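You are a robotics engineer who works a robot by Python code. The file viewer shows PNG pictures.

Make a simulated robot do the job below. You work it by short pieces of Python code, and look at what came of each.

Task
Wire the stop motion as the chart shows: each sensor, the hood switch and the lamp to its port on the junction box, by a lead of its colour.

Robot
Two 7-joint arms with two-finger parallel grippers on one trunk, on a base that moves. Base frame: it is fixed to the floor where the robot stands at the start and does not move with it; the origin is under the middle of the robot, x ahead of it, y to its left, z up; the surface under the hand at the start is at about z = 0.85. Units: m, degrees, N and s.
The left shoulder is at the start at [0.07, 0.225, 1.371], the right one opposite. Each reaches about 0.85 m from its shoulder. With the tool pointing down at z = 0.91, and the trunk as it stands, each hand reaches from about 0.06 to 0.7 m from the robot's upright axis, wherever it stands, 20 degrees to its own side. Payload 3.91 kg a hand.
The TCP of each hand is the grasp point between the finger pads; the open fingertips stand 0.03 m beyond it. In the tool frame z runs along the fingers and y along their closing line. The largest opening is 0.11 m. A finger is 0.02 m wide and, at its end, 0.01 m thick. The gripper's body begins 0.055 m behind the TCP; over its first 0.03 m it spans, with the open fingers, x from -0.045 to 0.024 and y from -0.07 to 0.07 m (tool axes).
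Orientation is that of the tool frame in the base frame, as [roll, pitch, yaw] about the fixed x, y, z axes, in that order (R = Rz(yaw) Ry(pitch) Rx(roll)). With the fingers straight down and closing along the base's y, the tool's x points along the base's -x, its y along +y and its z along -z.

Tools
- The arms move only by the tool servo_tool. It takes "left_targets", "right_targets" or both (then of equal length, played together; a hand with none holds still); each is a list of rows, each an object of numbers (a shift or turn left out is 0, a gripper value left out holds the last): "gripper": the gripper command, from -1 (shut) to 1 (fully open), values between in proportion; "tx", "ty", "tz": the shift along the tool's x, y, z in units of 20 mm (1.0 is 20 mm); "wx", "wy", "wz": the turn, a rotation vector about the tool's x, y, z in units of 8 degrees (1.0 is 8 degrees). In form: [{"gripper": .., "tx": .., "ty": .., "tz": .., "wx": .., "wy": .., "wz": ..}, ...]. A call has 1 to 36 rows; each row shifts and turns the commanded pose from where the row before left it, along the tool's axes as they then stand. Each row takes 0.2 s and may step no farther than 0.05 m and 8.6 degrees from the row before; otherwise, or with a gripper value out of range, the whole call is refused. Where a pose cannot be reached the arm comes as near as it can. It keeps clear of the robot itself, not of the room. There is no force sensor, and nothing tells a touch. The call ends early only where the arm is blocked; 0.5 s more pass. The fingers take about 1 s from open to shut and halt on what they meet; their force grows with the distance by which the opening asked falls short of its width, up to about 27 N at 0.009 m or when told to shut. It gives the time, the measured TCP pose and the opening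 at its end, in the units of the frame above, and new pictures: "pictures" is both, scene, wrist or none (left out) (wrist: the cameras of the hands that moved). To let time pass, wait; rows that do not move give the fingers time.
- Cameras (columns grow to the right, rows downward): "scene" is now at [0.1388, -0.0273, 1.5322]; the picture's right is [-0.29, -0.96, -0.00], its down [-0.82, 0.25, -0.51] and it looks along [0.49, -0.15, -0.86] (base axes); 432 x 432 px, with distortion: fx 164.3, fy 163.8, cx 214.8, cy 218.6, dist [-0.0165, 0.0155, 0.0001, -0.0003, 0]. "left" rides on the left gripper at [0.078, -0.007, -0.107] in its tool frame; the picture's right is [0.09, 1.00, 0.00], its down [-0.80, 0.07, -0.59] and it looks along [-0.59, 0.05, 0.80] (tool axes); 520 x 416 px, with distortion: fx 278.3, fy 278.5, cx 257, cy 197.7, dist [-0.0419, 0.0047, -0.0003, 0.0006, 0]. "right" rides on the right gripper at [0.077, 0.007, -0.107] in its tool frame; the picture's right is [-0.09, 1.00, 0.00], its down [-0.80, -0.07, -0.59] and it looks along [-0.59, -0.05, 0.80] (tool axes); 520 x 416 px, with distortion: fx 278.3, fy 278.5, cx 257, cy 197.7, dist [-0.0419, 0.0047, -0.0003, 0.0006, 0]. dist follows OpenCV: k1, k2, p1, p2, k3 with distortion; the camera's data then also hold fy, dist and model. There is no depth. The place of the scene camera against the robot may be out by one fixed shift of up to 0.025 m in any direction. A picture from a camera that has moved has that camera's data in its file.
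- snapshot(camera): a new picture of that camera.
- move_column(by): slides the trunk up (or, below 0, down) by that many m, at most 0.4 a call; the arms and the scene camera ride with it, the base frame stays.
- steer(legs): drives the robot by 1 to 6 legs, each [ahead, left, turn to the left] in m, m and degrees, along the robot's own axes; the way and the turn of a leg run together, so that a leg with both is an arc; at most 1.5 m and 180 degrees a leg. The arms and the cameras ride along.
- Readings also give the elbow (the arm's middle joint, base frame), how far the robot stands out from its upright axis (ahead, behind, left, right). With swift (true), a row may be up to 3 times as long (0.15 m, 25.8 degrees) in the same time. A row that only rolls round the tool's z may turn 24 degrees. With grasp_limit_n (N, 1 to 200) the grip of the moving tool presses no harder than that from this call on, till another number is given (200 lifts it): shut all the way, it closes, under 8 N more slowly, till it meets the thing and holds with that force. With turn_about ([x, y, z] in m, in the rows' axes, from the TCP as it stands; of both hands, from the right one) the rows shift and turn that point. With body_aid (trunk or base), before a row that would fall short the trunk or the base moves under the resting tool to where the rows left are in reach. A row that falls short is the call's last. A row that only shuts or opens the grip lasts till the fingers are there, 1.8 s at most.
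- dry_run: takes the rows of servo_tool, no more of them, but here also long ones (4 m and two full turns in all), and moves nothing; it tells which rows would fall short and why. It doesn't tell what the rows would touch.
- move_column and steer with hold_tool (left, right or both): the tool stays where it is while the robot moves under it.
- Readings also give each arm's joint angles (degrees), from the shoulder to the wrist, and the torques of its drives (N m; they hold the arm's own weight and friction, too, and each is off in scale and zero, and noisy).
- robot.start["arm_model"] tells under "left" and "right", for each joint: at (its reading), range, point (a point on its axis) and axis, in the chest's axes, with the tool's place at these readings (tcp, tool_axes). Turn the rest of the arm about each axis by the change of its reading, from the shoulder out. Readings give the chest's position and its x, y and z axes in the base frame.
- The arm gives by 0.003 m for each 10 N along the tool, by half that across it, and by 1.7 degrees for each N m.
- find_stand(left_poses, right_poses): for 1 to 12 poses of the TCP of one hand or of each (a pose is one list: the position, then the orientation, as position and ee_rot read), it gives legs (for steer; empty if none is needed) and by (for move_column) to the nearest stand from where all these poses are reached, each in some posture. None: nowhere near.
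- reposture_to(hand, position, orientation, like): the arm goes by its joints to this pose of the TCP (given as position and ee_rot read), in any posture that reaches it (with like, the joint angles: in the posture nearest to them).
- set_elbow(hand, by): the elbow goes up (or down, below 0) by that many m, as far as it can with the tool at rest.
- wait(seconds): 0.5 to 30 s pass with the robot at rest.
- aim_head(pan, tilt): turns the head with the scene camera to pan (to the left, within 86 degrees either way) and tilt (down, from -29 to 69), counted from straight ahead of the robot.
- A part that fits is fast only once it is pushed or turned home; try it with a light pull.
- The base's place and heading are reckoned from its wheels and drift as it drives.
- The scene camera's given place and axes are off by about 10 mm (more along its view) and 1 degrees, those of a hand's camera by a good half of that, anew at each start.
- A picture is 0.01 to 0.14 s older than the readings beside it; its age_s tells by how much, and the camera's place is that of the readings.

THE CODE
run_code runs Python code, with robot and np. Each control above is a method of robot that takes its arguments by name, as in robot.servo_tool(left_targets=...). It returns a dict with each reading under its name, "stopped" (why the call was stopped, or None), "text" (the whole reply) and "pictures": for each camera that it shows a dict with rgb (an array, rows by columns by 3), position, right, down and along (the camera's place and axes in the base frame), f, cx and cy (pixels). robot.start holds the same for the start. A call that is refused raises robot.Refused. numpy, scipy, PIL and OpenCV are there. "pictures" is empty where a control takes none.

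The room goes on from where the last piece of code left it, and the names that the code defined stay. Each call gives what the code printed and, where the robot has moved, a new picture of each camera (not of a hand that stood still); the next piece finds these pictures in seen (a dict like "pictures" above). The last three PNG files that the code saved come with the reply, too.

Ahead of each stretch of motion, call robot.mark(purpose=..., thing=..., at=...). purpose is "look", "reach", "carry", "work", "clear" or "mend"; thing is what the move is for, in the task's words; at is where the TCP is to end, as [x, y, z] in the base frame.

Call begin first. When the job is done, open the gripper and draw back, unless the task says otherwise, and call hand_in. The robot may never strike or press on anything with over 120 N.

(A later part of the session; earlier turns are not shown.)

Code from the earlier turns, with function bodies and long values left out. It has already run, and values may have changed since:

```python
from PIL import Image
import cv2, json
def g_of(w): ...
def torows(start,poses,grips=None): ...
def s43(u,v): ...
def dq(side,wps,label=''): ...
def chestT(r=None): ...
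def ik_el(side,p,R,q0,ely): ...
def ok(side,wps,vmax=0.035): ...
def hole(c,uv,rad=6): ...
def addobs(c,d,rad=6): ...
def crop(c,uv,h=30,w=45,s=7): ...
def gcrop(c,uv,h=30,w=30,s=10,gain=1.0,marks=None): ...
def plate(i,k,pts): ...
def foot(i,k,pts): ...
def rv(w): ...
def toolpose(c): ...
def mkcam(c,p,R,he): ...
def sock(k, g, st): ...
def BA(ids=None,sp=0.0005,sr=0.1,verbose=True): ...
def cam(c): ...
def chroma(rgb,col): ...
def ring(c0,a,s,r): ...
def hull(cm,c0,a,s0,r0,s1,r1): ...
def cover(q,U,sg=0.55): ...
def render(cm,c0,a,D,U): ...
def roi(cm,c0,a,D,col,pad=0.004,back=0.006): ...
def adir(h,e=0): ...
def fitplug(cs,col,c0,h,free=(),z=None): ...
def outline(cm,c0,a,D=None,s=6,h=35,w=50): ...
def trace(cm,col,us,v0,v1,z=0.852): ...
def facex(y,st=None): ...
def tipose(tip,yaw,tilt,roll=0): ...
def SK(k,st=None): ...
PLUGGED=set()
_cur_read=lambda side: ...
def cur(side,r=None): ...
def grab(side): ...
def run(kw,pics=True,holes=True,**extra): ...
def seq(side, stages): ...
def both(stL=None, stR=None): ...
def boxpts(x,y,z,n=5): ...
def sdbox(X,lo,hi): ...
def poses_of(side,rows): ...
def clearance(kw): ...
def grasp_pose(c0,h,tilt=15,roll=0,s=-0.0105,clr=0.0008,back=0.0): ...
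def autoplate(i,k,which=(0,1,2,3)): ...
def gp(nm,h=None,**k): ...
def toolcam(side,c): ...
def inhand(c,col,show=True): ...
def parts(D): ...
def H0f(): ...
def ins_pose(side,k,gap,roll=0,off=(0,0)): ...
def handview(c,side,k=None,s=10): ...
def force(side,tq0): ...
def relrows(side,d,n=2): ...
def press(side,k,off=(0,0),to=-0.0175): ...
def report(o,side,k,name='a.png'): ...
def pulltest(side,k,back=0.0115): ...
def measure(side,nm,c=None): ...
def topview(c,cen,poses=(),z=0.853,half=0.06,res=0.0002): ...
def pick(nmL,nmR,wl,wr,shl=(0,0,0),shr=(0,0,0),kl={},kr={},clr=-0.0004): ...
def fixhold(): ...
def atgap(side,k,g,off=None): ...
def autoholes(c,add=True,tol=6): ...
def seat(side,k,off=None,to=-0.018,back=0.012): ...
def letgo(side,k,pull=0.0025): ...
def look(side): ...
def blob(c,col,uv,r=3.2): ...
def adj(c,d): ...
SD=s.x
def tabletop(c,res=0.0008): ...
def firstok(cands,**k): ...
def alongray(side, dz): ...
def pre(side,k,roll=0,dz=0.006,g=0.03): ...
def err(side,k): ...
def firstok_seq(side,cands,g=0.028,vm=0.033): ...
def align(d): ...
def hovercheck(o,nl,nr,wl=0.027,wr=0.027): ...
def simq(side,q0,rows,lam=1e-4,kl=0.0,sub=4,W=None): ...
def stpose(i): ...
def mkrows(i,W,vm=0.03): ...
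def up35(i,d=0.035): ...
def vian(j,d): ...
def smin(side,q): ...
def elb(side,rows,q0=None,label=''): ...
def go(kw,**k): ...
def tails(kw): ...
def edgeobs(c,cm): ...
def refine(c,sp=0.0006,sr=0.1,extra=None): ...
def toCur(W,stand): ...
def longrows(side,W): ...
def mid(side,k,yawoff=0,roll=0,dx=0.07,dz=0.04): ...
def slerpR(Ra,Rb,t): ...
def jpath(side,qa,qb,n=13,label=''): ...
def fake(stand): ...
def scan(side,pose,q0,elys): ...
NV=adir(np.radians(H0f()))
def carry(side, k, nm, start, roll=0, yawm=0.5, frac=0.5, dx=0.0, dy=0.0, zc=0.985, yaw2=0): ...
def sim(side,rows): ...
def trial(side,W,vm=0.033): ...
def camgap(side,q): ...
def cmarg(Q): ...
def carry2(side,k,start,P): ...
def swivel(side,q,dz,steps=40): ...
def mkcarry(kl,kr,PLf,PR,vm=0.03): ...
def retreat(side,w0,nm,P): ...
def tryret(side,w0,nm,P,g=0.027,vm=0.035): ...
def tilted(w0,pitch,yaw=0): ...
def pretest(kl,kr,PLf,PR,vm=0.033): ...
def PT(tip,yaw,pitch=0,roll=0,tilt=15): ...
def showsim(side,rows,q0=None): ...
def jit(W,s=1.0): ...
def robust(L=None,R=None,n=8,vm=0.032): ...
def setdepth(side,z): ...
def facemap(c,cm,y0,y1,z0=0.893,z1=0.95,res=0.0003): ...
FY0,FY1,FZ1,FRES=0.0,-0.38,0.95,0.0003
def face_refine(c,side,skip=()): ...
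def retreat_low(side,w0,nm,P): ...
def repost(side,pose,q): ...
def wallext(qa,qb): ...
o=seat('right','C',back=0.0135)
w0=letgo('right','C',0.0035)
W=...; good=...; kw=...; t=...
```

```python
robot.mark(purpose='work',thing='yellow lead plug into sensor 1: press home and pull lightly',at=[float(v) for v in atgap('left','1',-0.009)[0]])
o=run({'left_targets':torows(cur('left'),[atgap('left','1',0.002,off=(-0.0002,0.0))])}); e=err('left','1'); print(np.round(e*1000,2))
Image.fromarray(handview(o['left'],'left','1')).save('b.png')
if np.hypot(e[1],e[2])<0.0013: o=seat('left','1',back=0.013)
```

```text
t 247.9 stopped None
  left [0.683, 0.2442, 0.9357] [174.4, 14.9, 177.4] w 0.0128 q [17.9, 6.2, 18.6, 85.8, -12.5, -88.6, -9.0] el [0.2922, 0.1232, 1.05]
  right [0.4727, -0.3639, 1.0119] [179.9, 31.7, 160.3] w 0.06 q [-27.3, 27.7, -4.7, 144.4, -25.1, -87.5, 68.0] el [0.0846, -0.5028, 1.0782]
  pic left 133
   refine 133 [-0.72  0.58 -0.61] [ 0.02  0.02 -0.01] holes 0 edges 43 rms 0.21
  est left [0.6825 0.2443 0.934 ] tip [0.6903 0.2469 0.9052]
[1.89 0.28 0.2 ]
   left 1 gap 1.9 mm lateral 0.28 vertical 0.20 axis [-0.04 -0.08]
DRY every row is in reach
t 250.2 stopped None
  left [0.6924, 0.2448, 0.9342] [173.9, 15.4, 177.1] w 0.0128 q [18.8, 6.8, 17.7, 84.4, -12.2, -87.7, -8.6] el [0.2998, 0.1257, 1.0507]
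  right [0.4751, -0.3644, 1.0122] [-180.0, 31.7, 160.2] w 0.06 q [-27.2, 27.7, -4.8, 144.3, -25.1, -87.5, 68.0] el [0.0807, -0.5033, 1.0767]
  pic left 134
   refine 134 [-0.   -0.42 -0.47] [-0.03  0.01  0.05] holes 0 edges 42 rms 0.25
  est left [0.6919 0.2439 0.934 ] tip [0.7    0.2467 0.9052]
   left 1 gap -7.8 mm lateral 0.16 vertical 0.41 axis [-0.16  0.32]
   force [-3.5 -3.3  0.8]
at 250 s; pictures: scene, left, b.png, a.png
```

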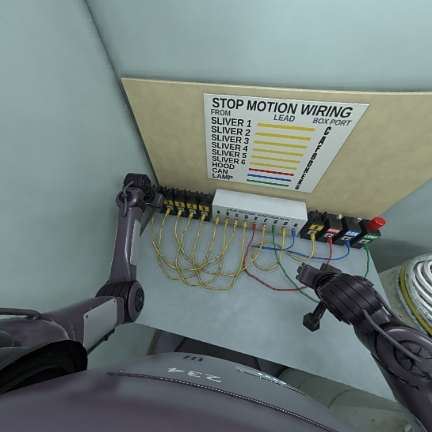

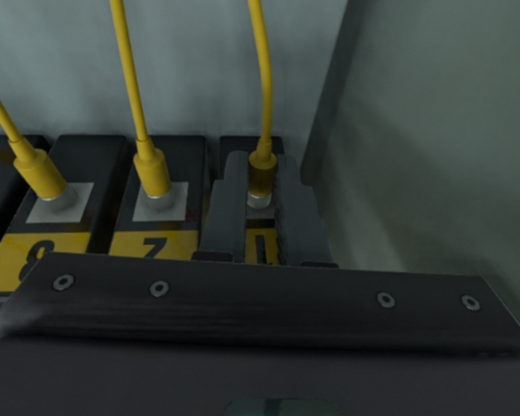

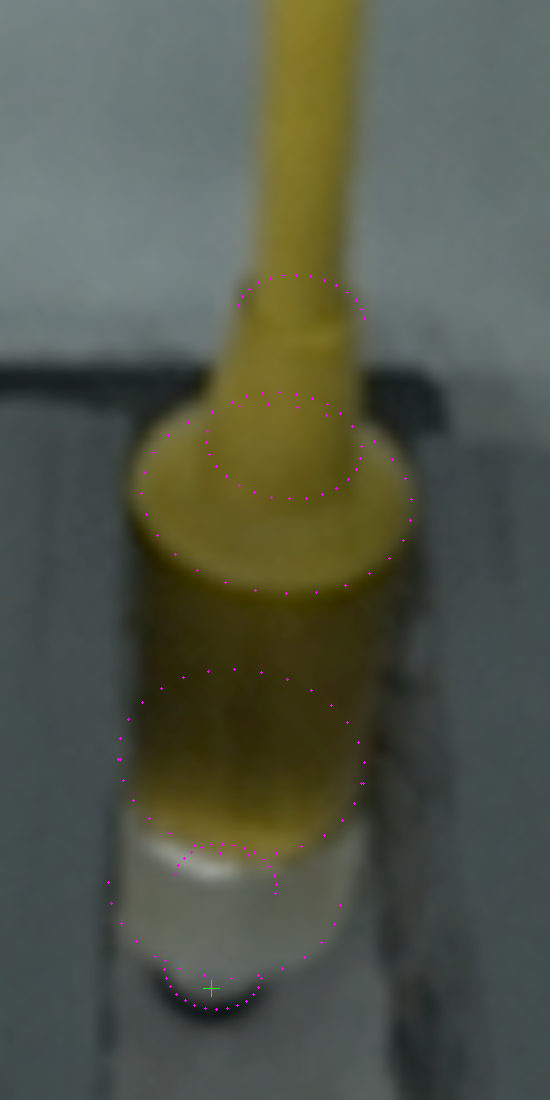

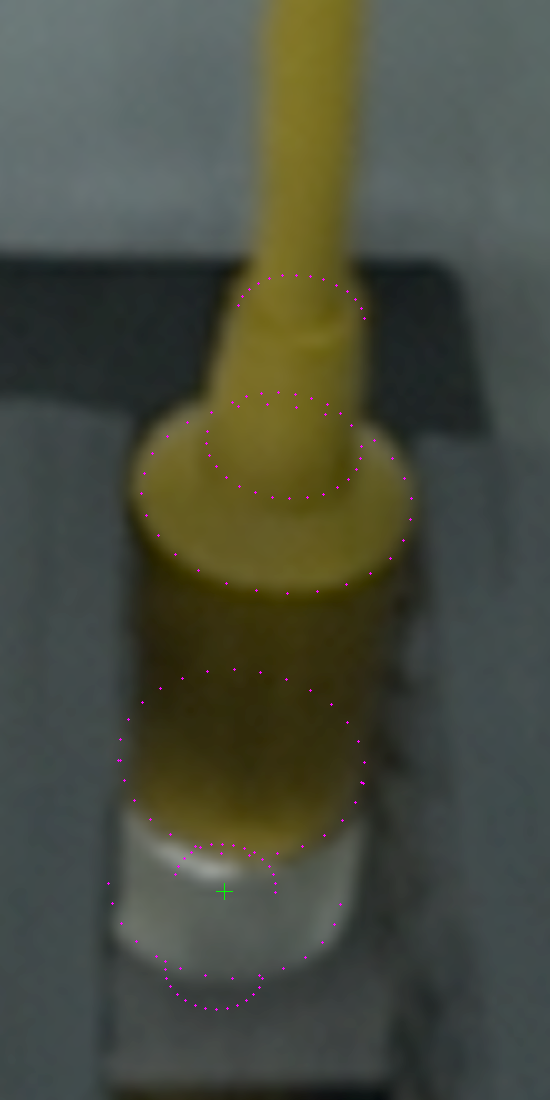

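```python
o=run({'left_targets':relrows('left',-NV*0.0015,1)}); Image.fromarray(report(o,'left','1')).save('a.png')
```

```text
t 250.7 stopped None
  left [0.6922, 0.2448, 0.934] [173.9, 15.6, 177.1] w 0.0128 q [18.6, 6.7, 17.8, 84.8, -12.3, -87.4, -8.7] el [0.2957, 0.1282, 1.0497]
  right [0.4748, -0.3643, 1.0125] [-180.0, 31.7, 160.2] w 0.06 q [-27.4, 27.8, -4.7, 144.5, -25.1, -87.5, 68.2] el [0.082, -0.5014, 1.0788]
  pic left 135
   refine 135 [-0.51 -0.08 -0.36] [-0.02  0.01  0.01] holes 0 edges 42 rms 0.24
  est left [0.6919 0.2438 0.9336] tip [0.7001 0.2466 0.9049]
   left 1 gap -7.9 mm lateral 0.09 vertical 0.24 axis [-0.18  0.64]
   force [-7.6 -3.6  1.1]
at 251 s; pictures: scene, a.png
```

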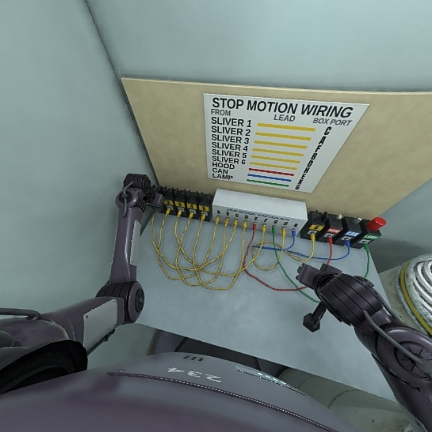

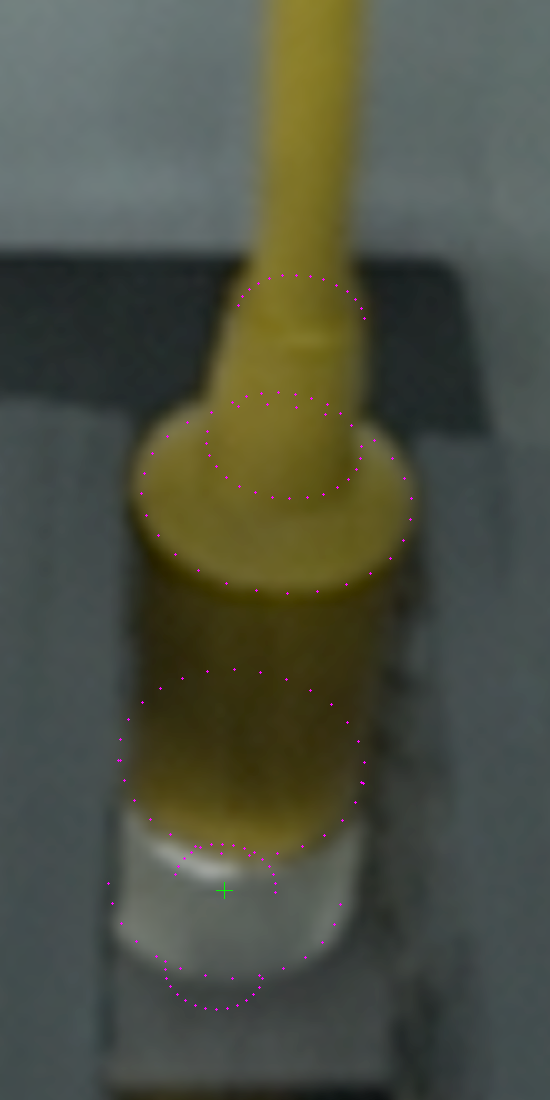

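```python
w0=letgo('left','1',0.004)
done=False
for p0,tilt,roll,z in((-7,38,3,0.97),(-8,42,2,0.97),(-8,42,0,0.96)):
    W=[tilted(w0,p0),PT((0.555,0.205,z),3,0,roll,tilt=tilt)]
    rows=seq('left',[(None,0,g_of(0.027)),(W,0.03,None)]); rows[-3]['gripper']=float(g_of(0.06)); kw={'left_targets':rows}
    t=robot.dry_run(**kw)['text']; print(len(rows),t[:120]); Q=showsim('left',rows); E=sim('left',rows)[1]
    if 'every' in t and Q[:,5].min()>-88.5 and Q[:,3].max()<138 and E[:,1].max()<0.17 and robust(L=W,n=8,vm=0.03): done=True; break
if done:
    robot.mark(purpose='clear',thing='yellow lead plug in sensor 1',at=[float(v) for v in W[-1][0]])
    clearance(kw); run(kw,pics=False)
```

```text
9 every row is in reach
     q4 [ 85  89  97 104 111 117 123 126 128]
     q5 [-12 -13 -14 -15 -16 -18 -20 -67 -67]
     q6 [-87 -87 -86 -85 -84 -82 -80 -73 -71]
     q7 [ -9  -9 -10 -11 -12 -14 -17  29  29]
     el y [0.13 0.12 0.11 0.09 0.06 0.04 0.   0.04 0.04] cam 9.9
   jittered: 0 of 8 fail []
  clear left {('body', 'fork'): (np.float64(0.0165), 0)}
  hands 0.419
t 254.4 stopped None
  left [0.5371, 0.202, 0.9957] [176.3, 37.5, -179.4] w 0.0602 q [-6.5, -10.5, 41.7, 127.6, -73.2, -71.1, 35.6] el [0.1698, 0.0441, 1.029]
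  right [0.4753, -0.3648, 1.0115] [179.9, 31.7, 160.2] w 0.06 q [-27.0, 27.8, -4.9, 144.0, -25.1, -87.4, 68.2] el [0.0832, -0.5028, 1.0776]
at 254 s; pictures: scene, left
```

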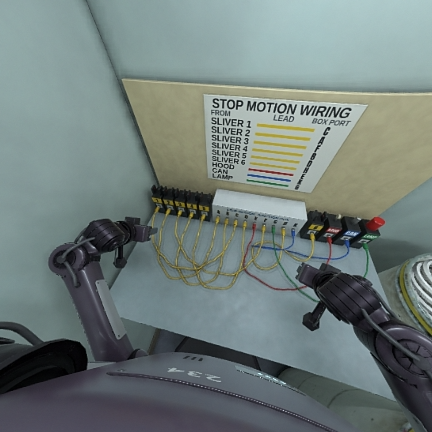

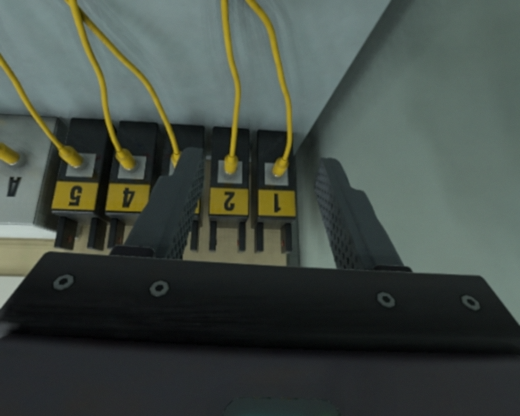

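```python
ims=[robot.snapshot(camera='scene')['pictures']['scene'] for _ in range(8)]
sc2=dict(ims[0]); sc2['rgb']=np.mean([i['rgb'].astype(float) for i in ims],0).astype(np.uint8)
Image.fromarray(cv2.resize(sc2['rgb'][85:325,135:400],None,fx=5,fy=5,interpolation=cv2.INTER_CUBIC)).save('a.png')
Image.fromarray(tabletop(adj(sc2,SD))).save('b.png')
L_=robot.snapshot(camera='left')['pictures']['left']['rgb'][60:260];R_=robot.snapshot(camera='right')['pictures']['right']['rgb'][60:260]
Image.fromarray(cv2.resize(np.vstack([L_[::-1,::-1],R_[::-1,::-1]]),None,fx=2.5,fy=2.5,interpolation=cv2.INTER_CUBIC)).save('c.png')
print(sorted(PLUGGED))
```

```text
['1', '2', '3', '4', '5', '6', 'A', 'B', 'C', 'CAN', 'D', 'E', 'F', 'G', 'H', 'HOOD', 'K', 'LAMP']
at 254 s; pictures: a.png, b.png, c.png
```

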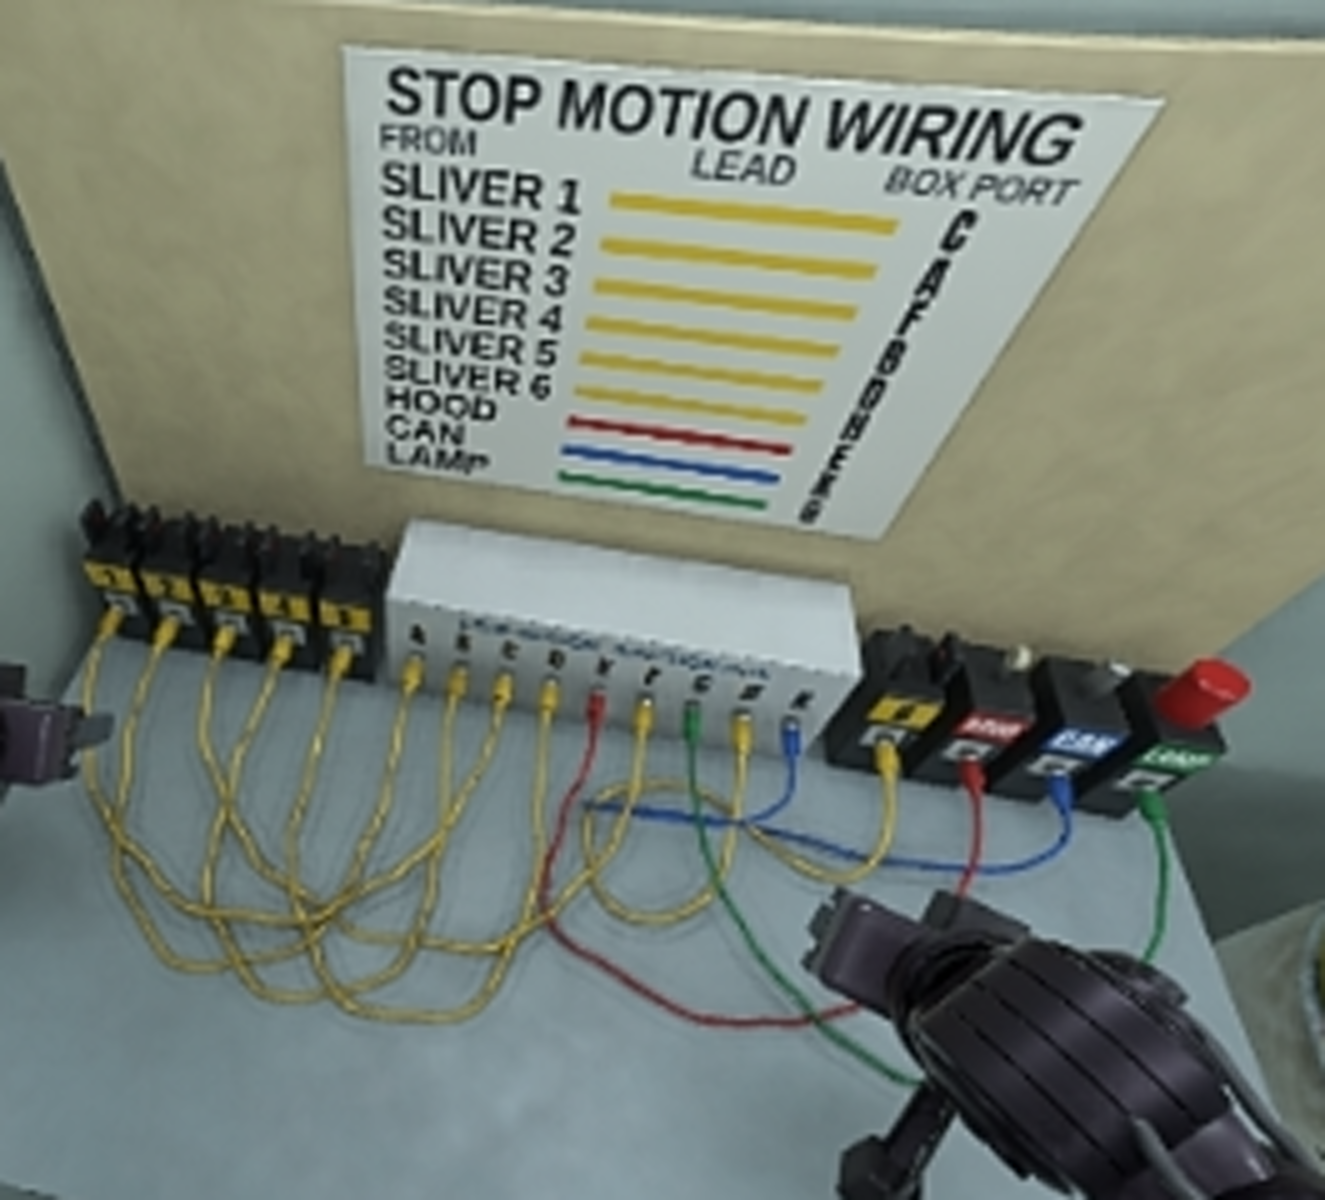

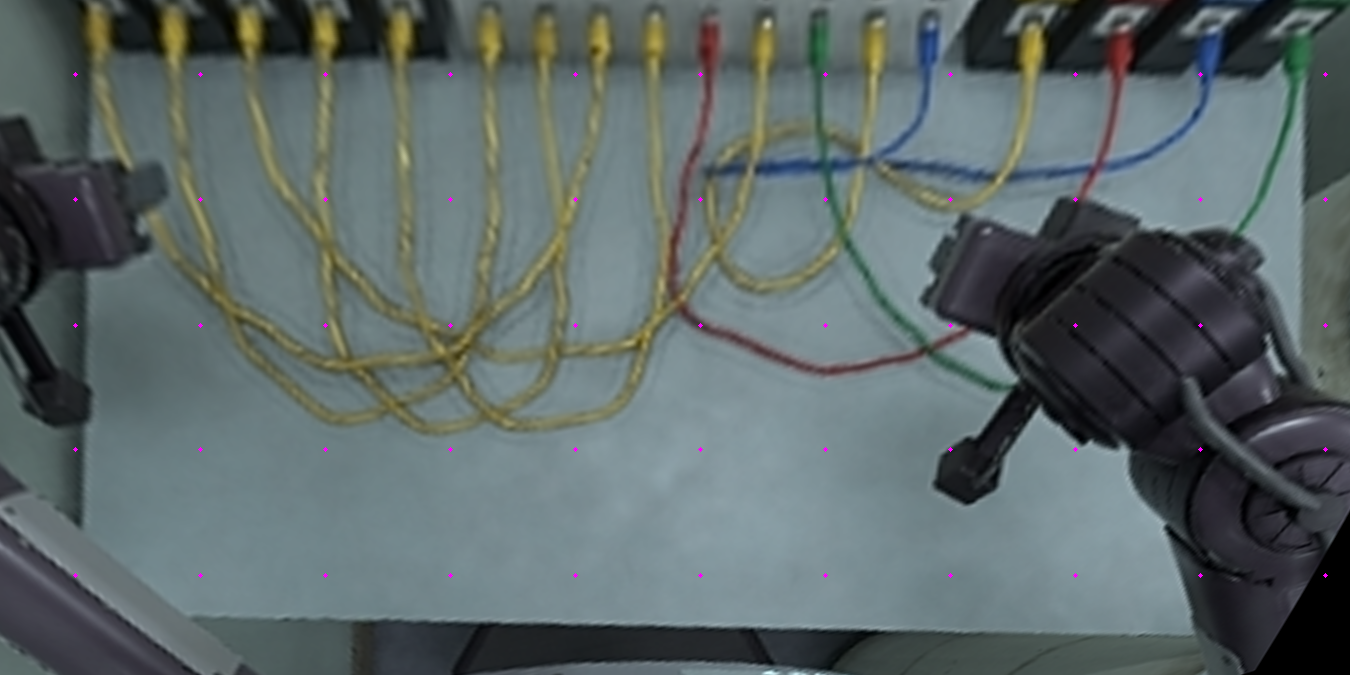

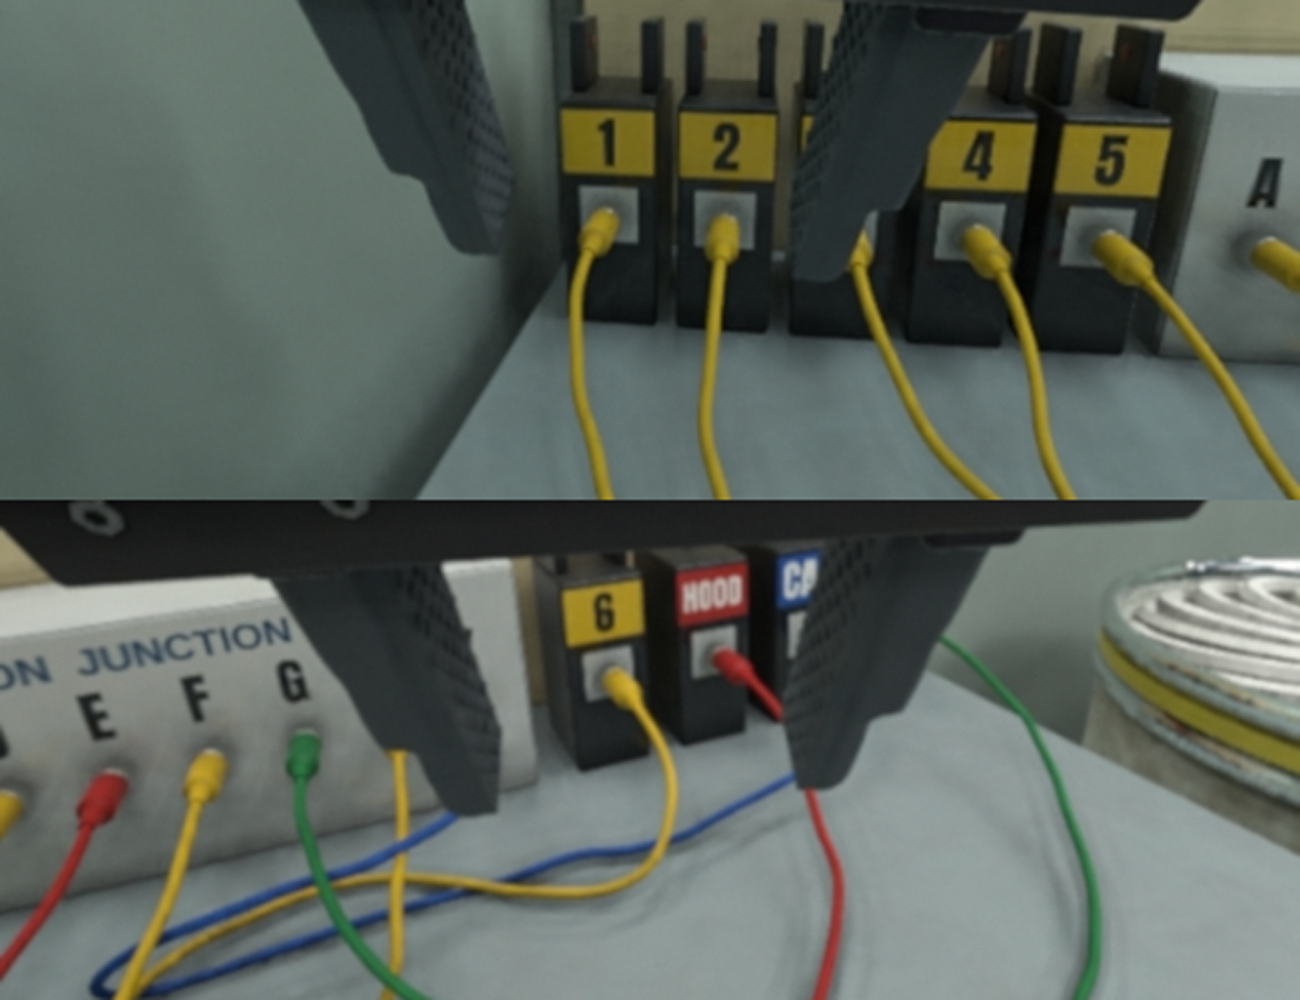

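Request:
hand_in()

```text
Handed in.
```

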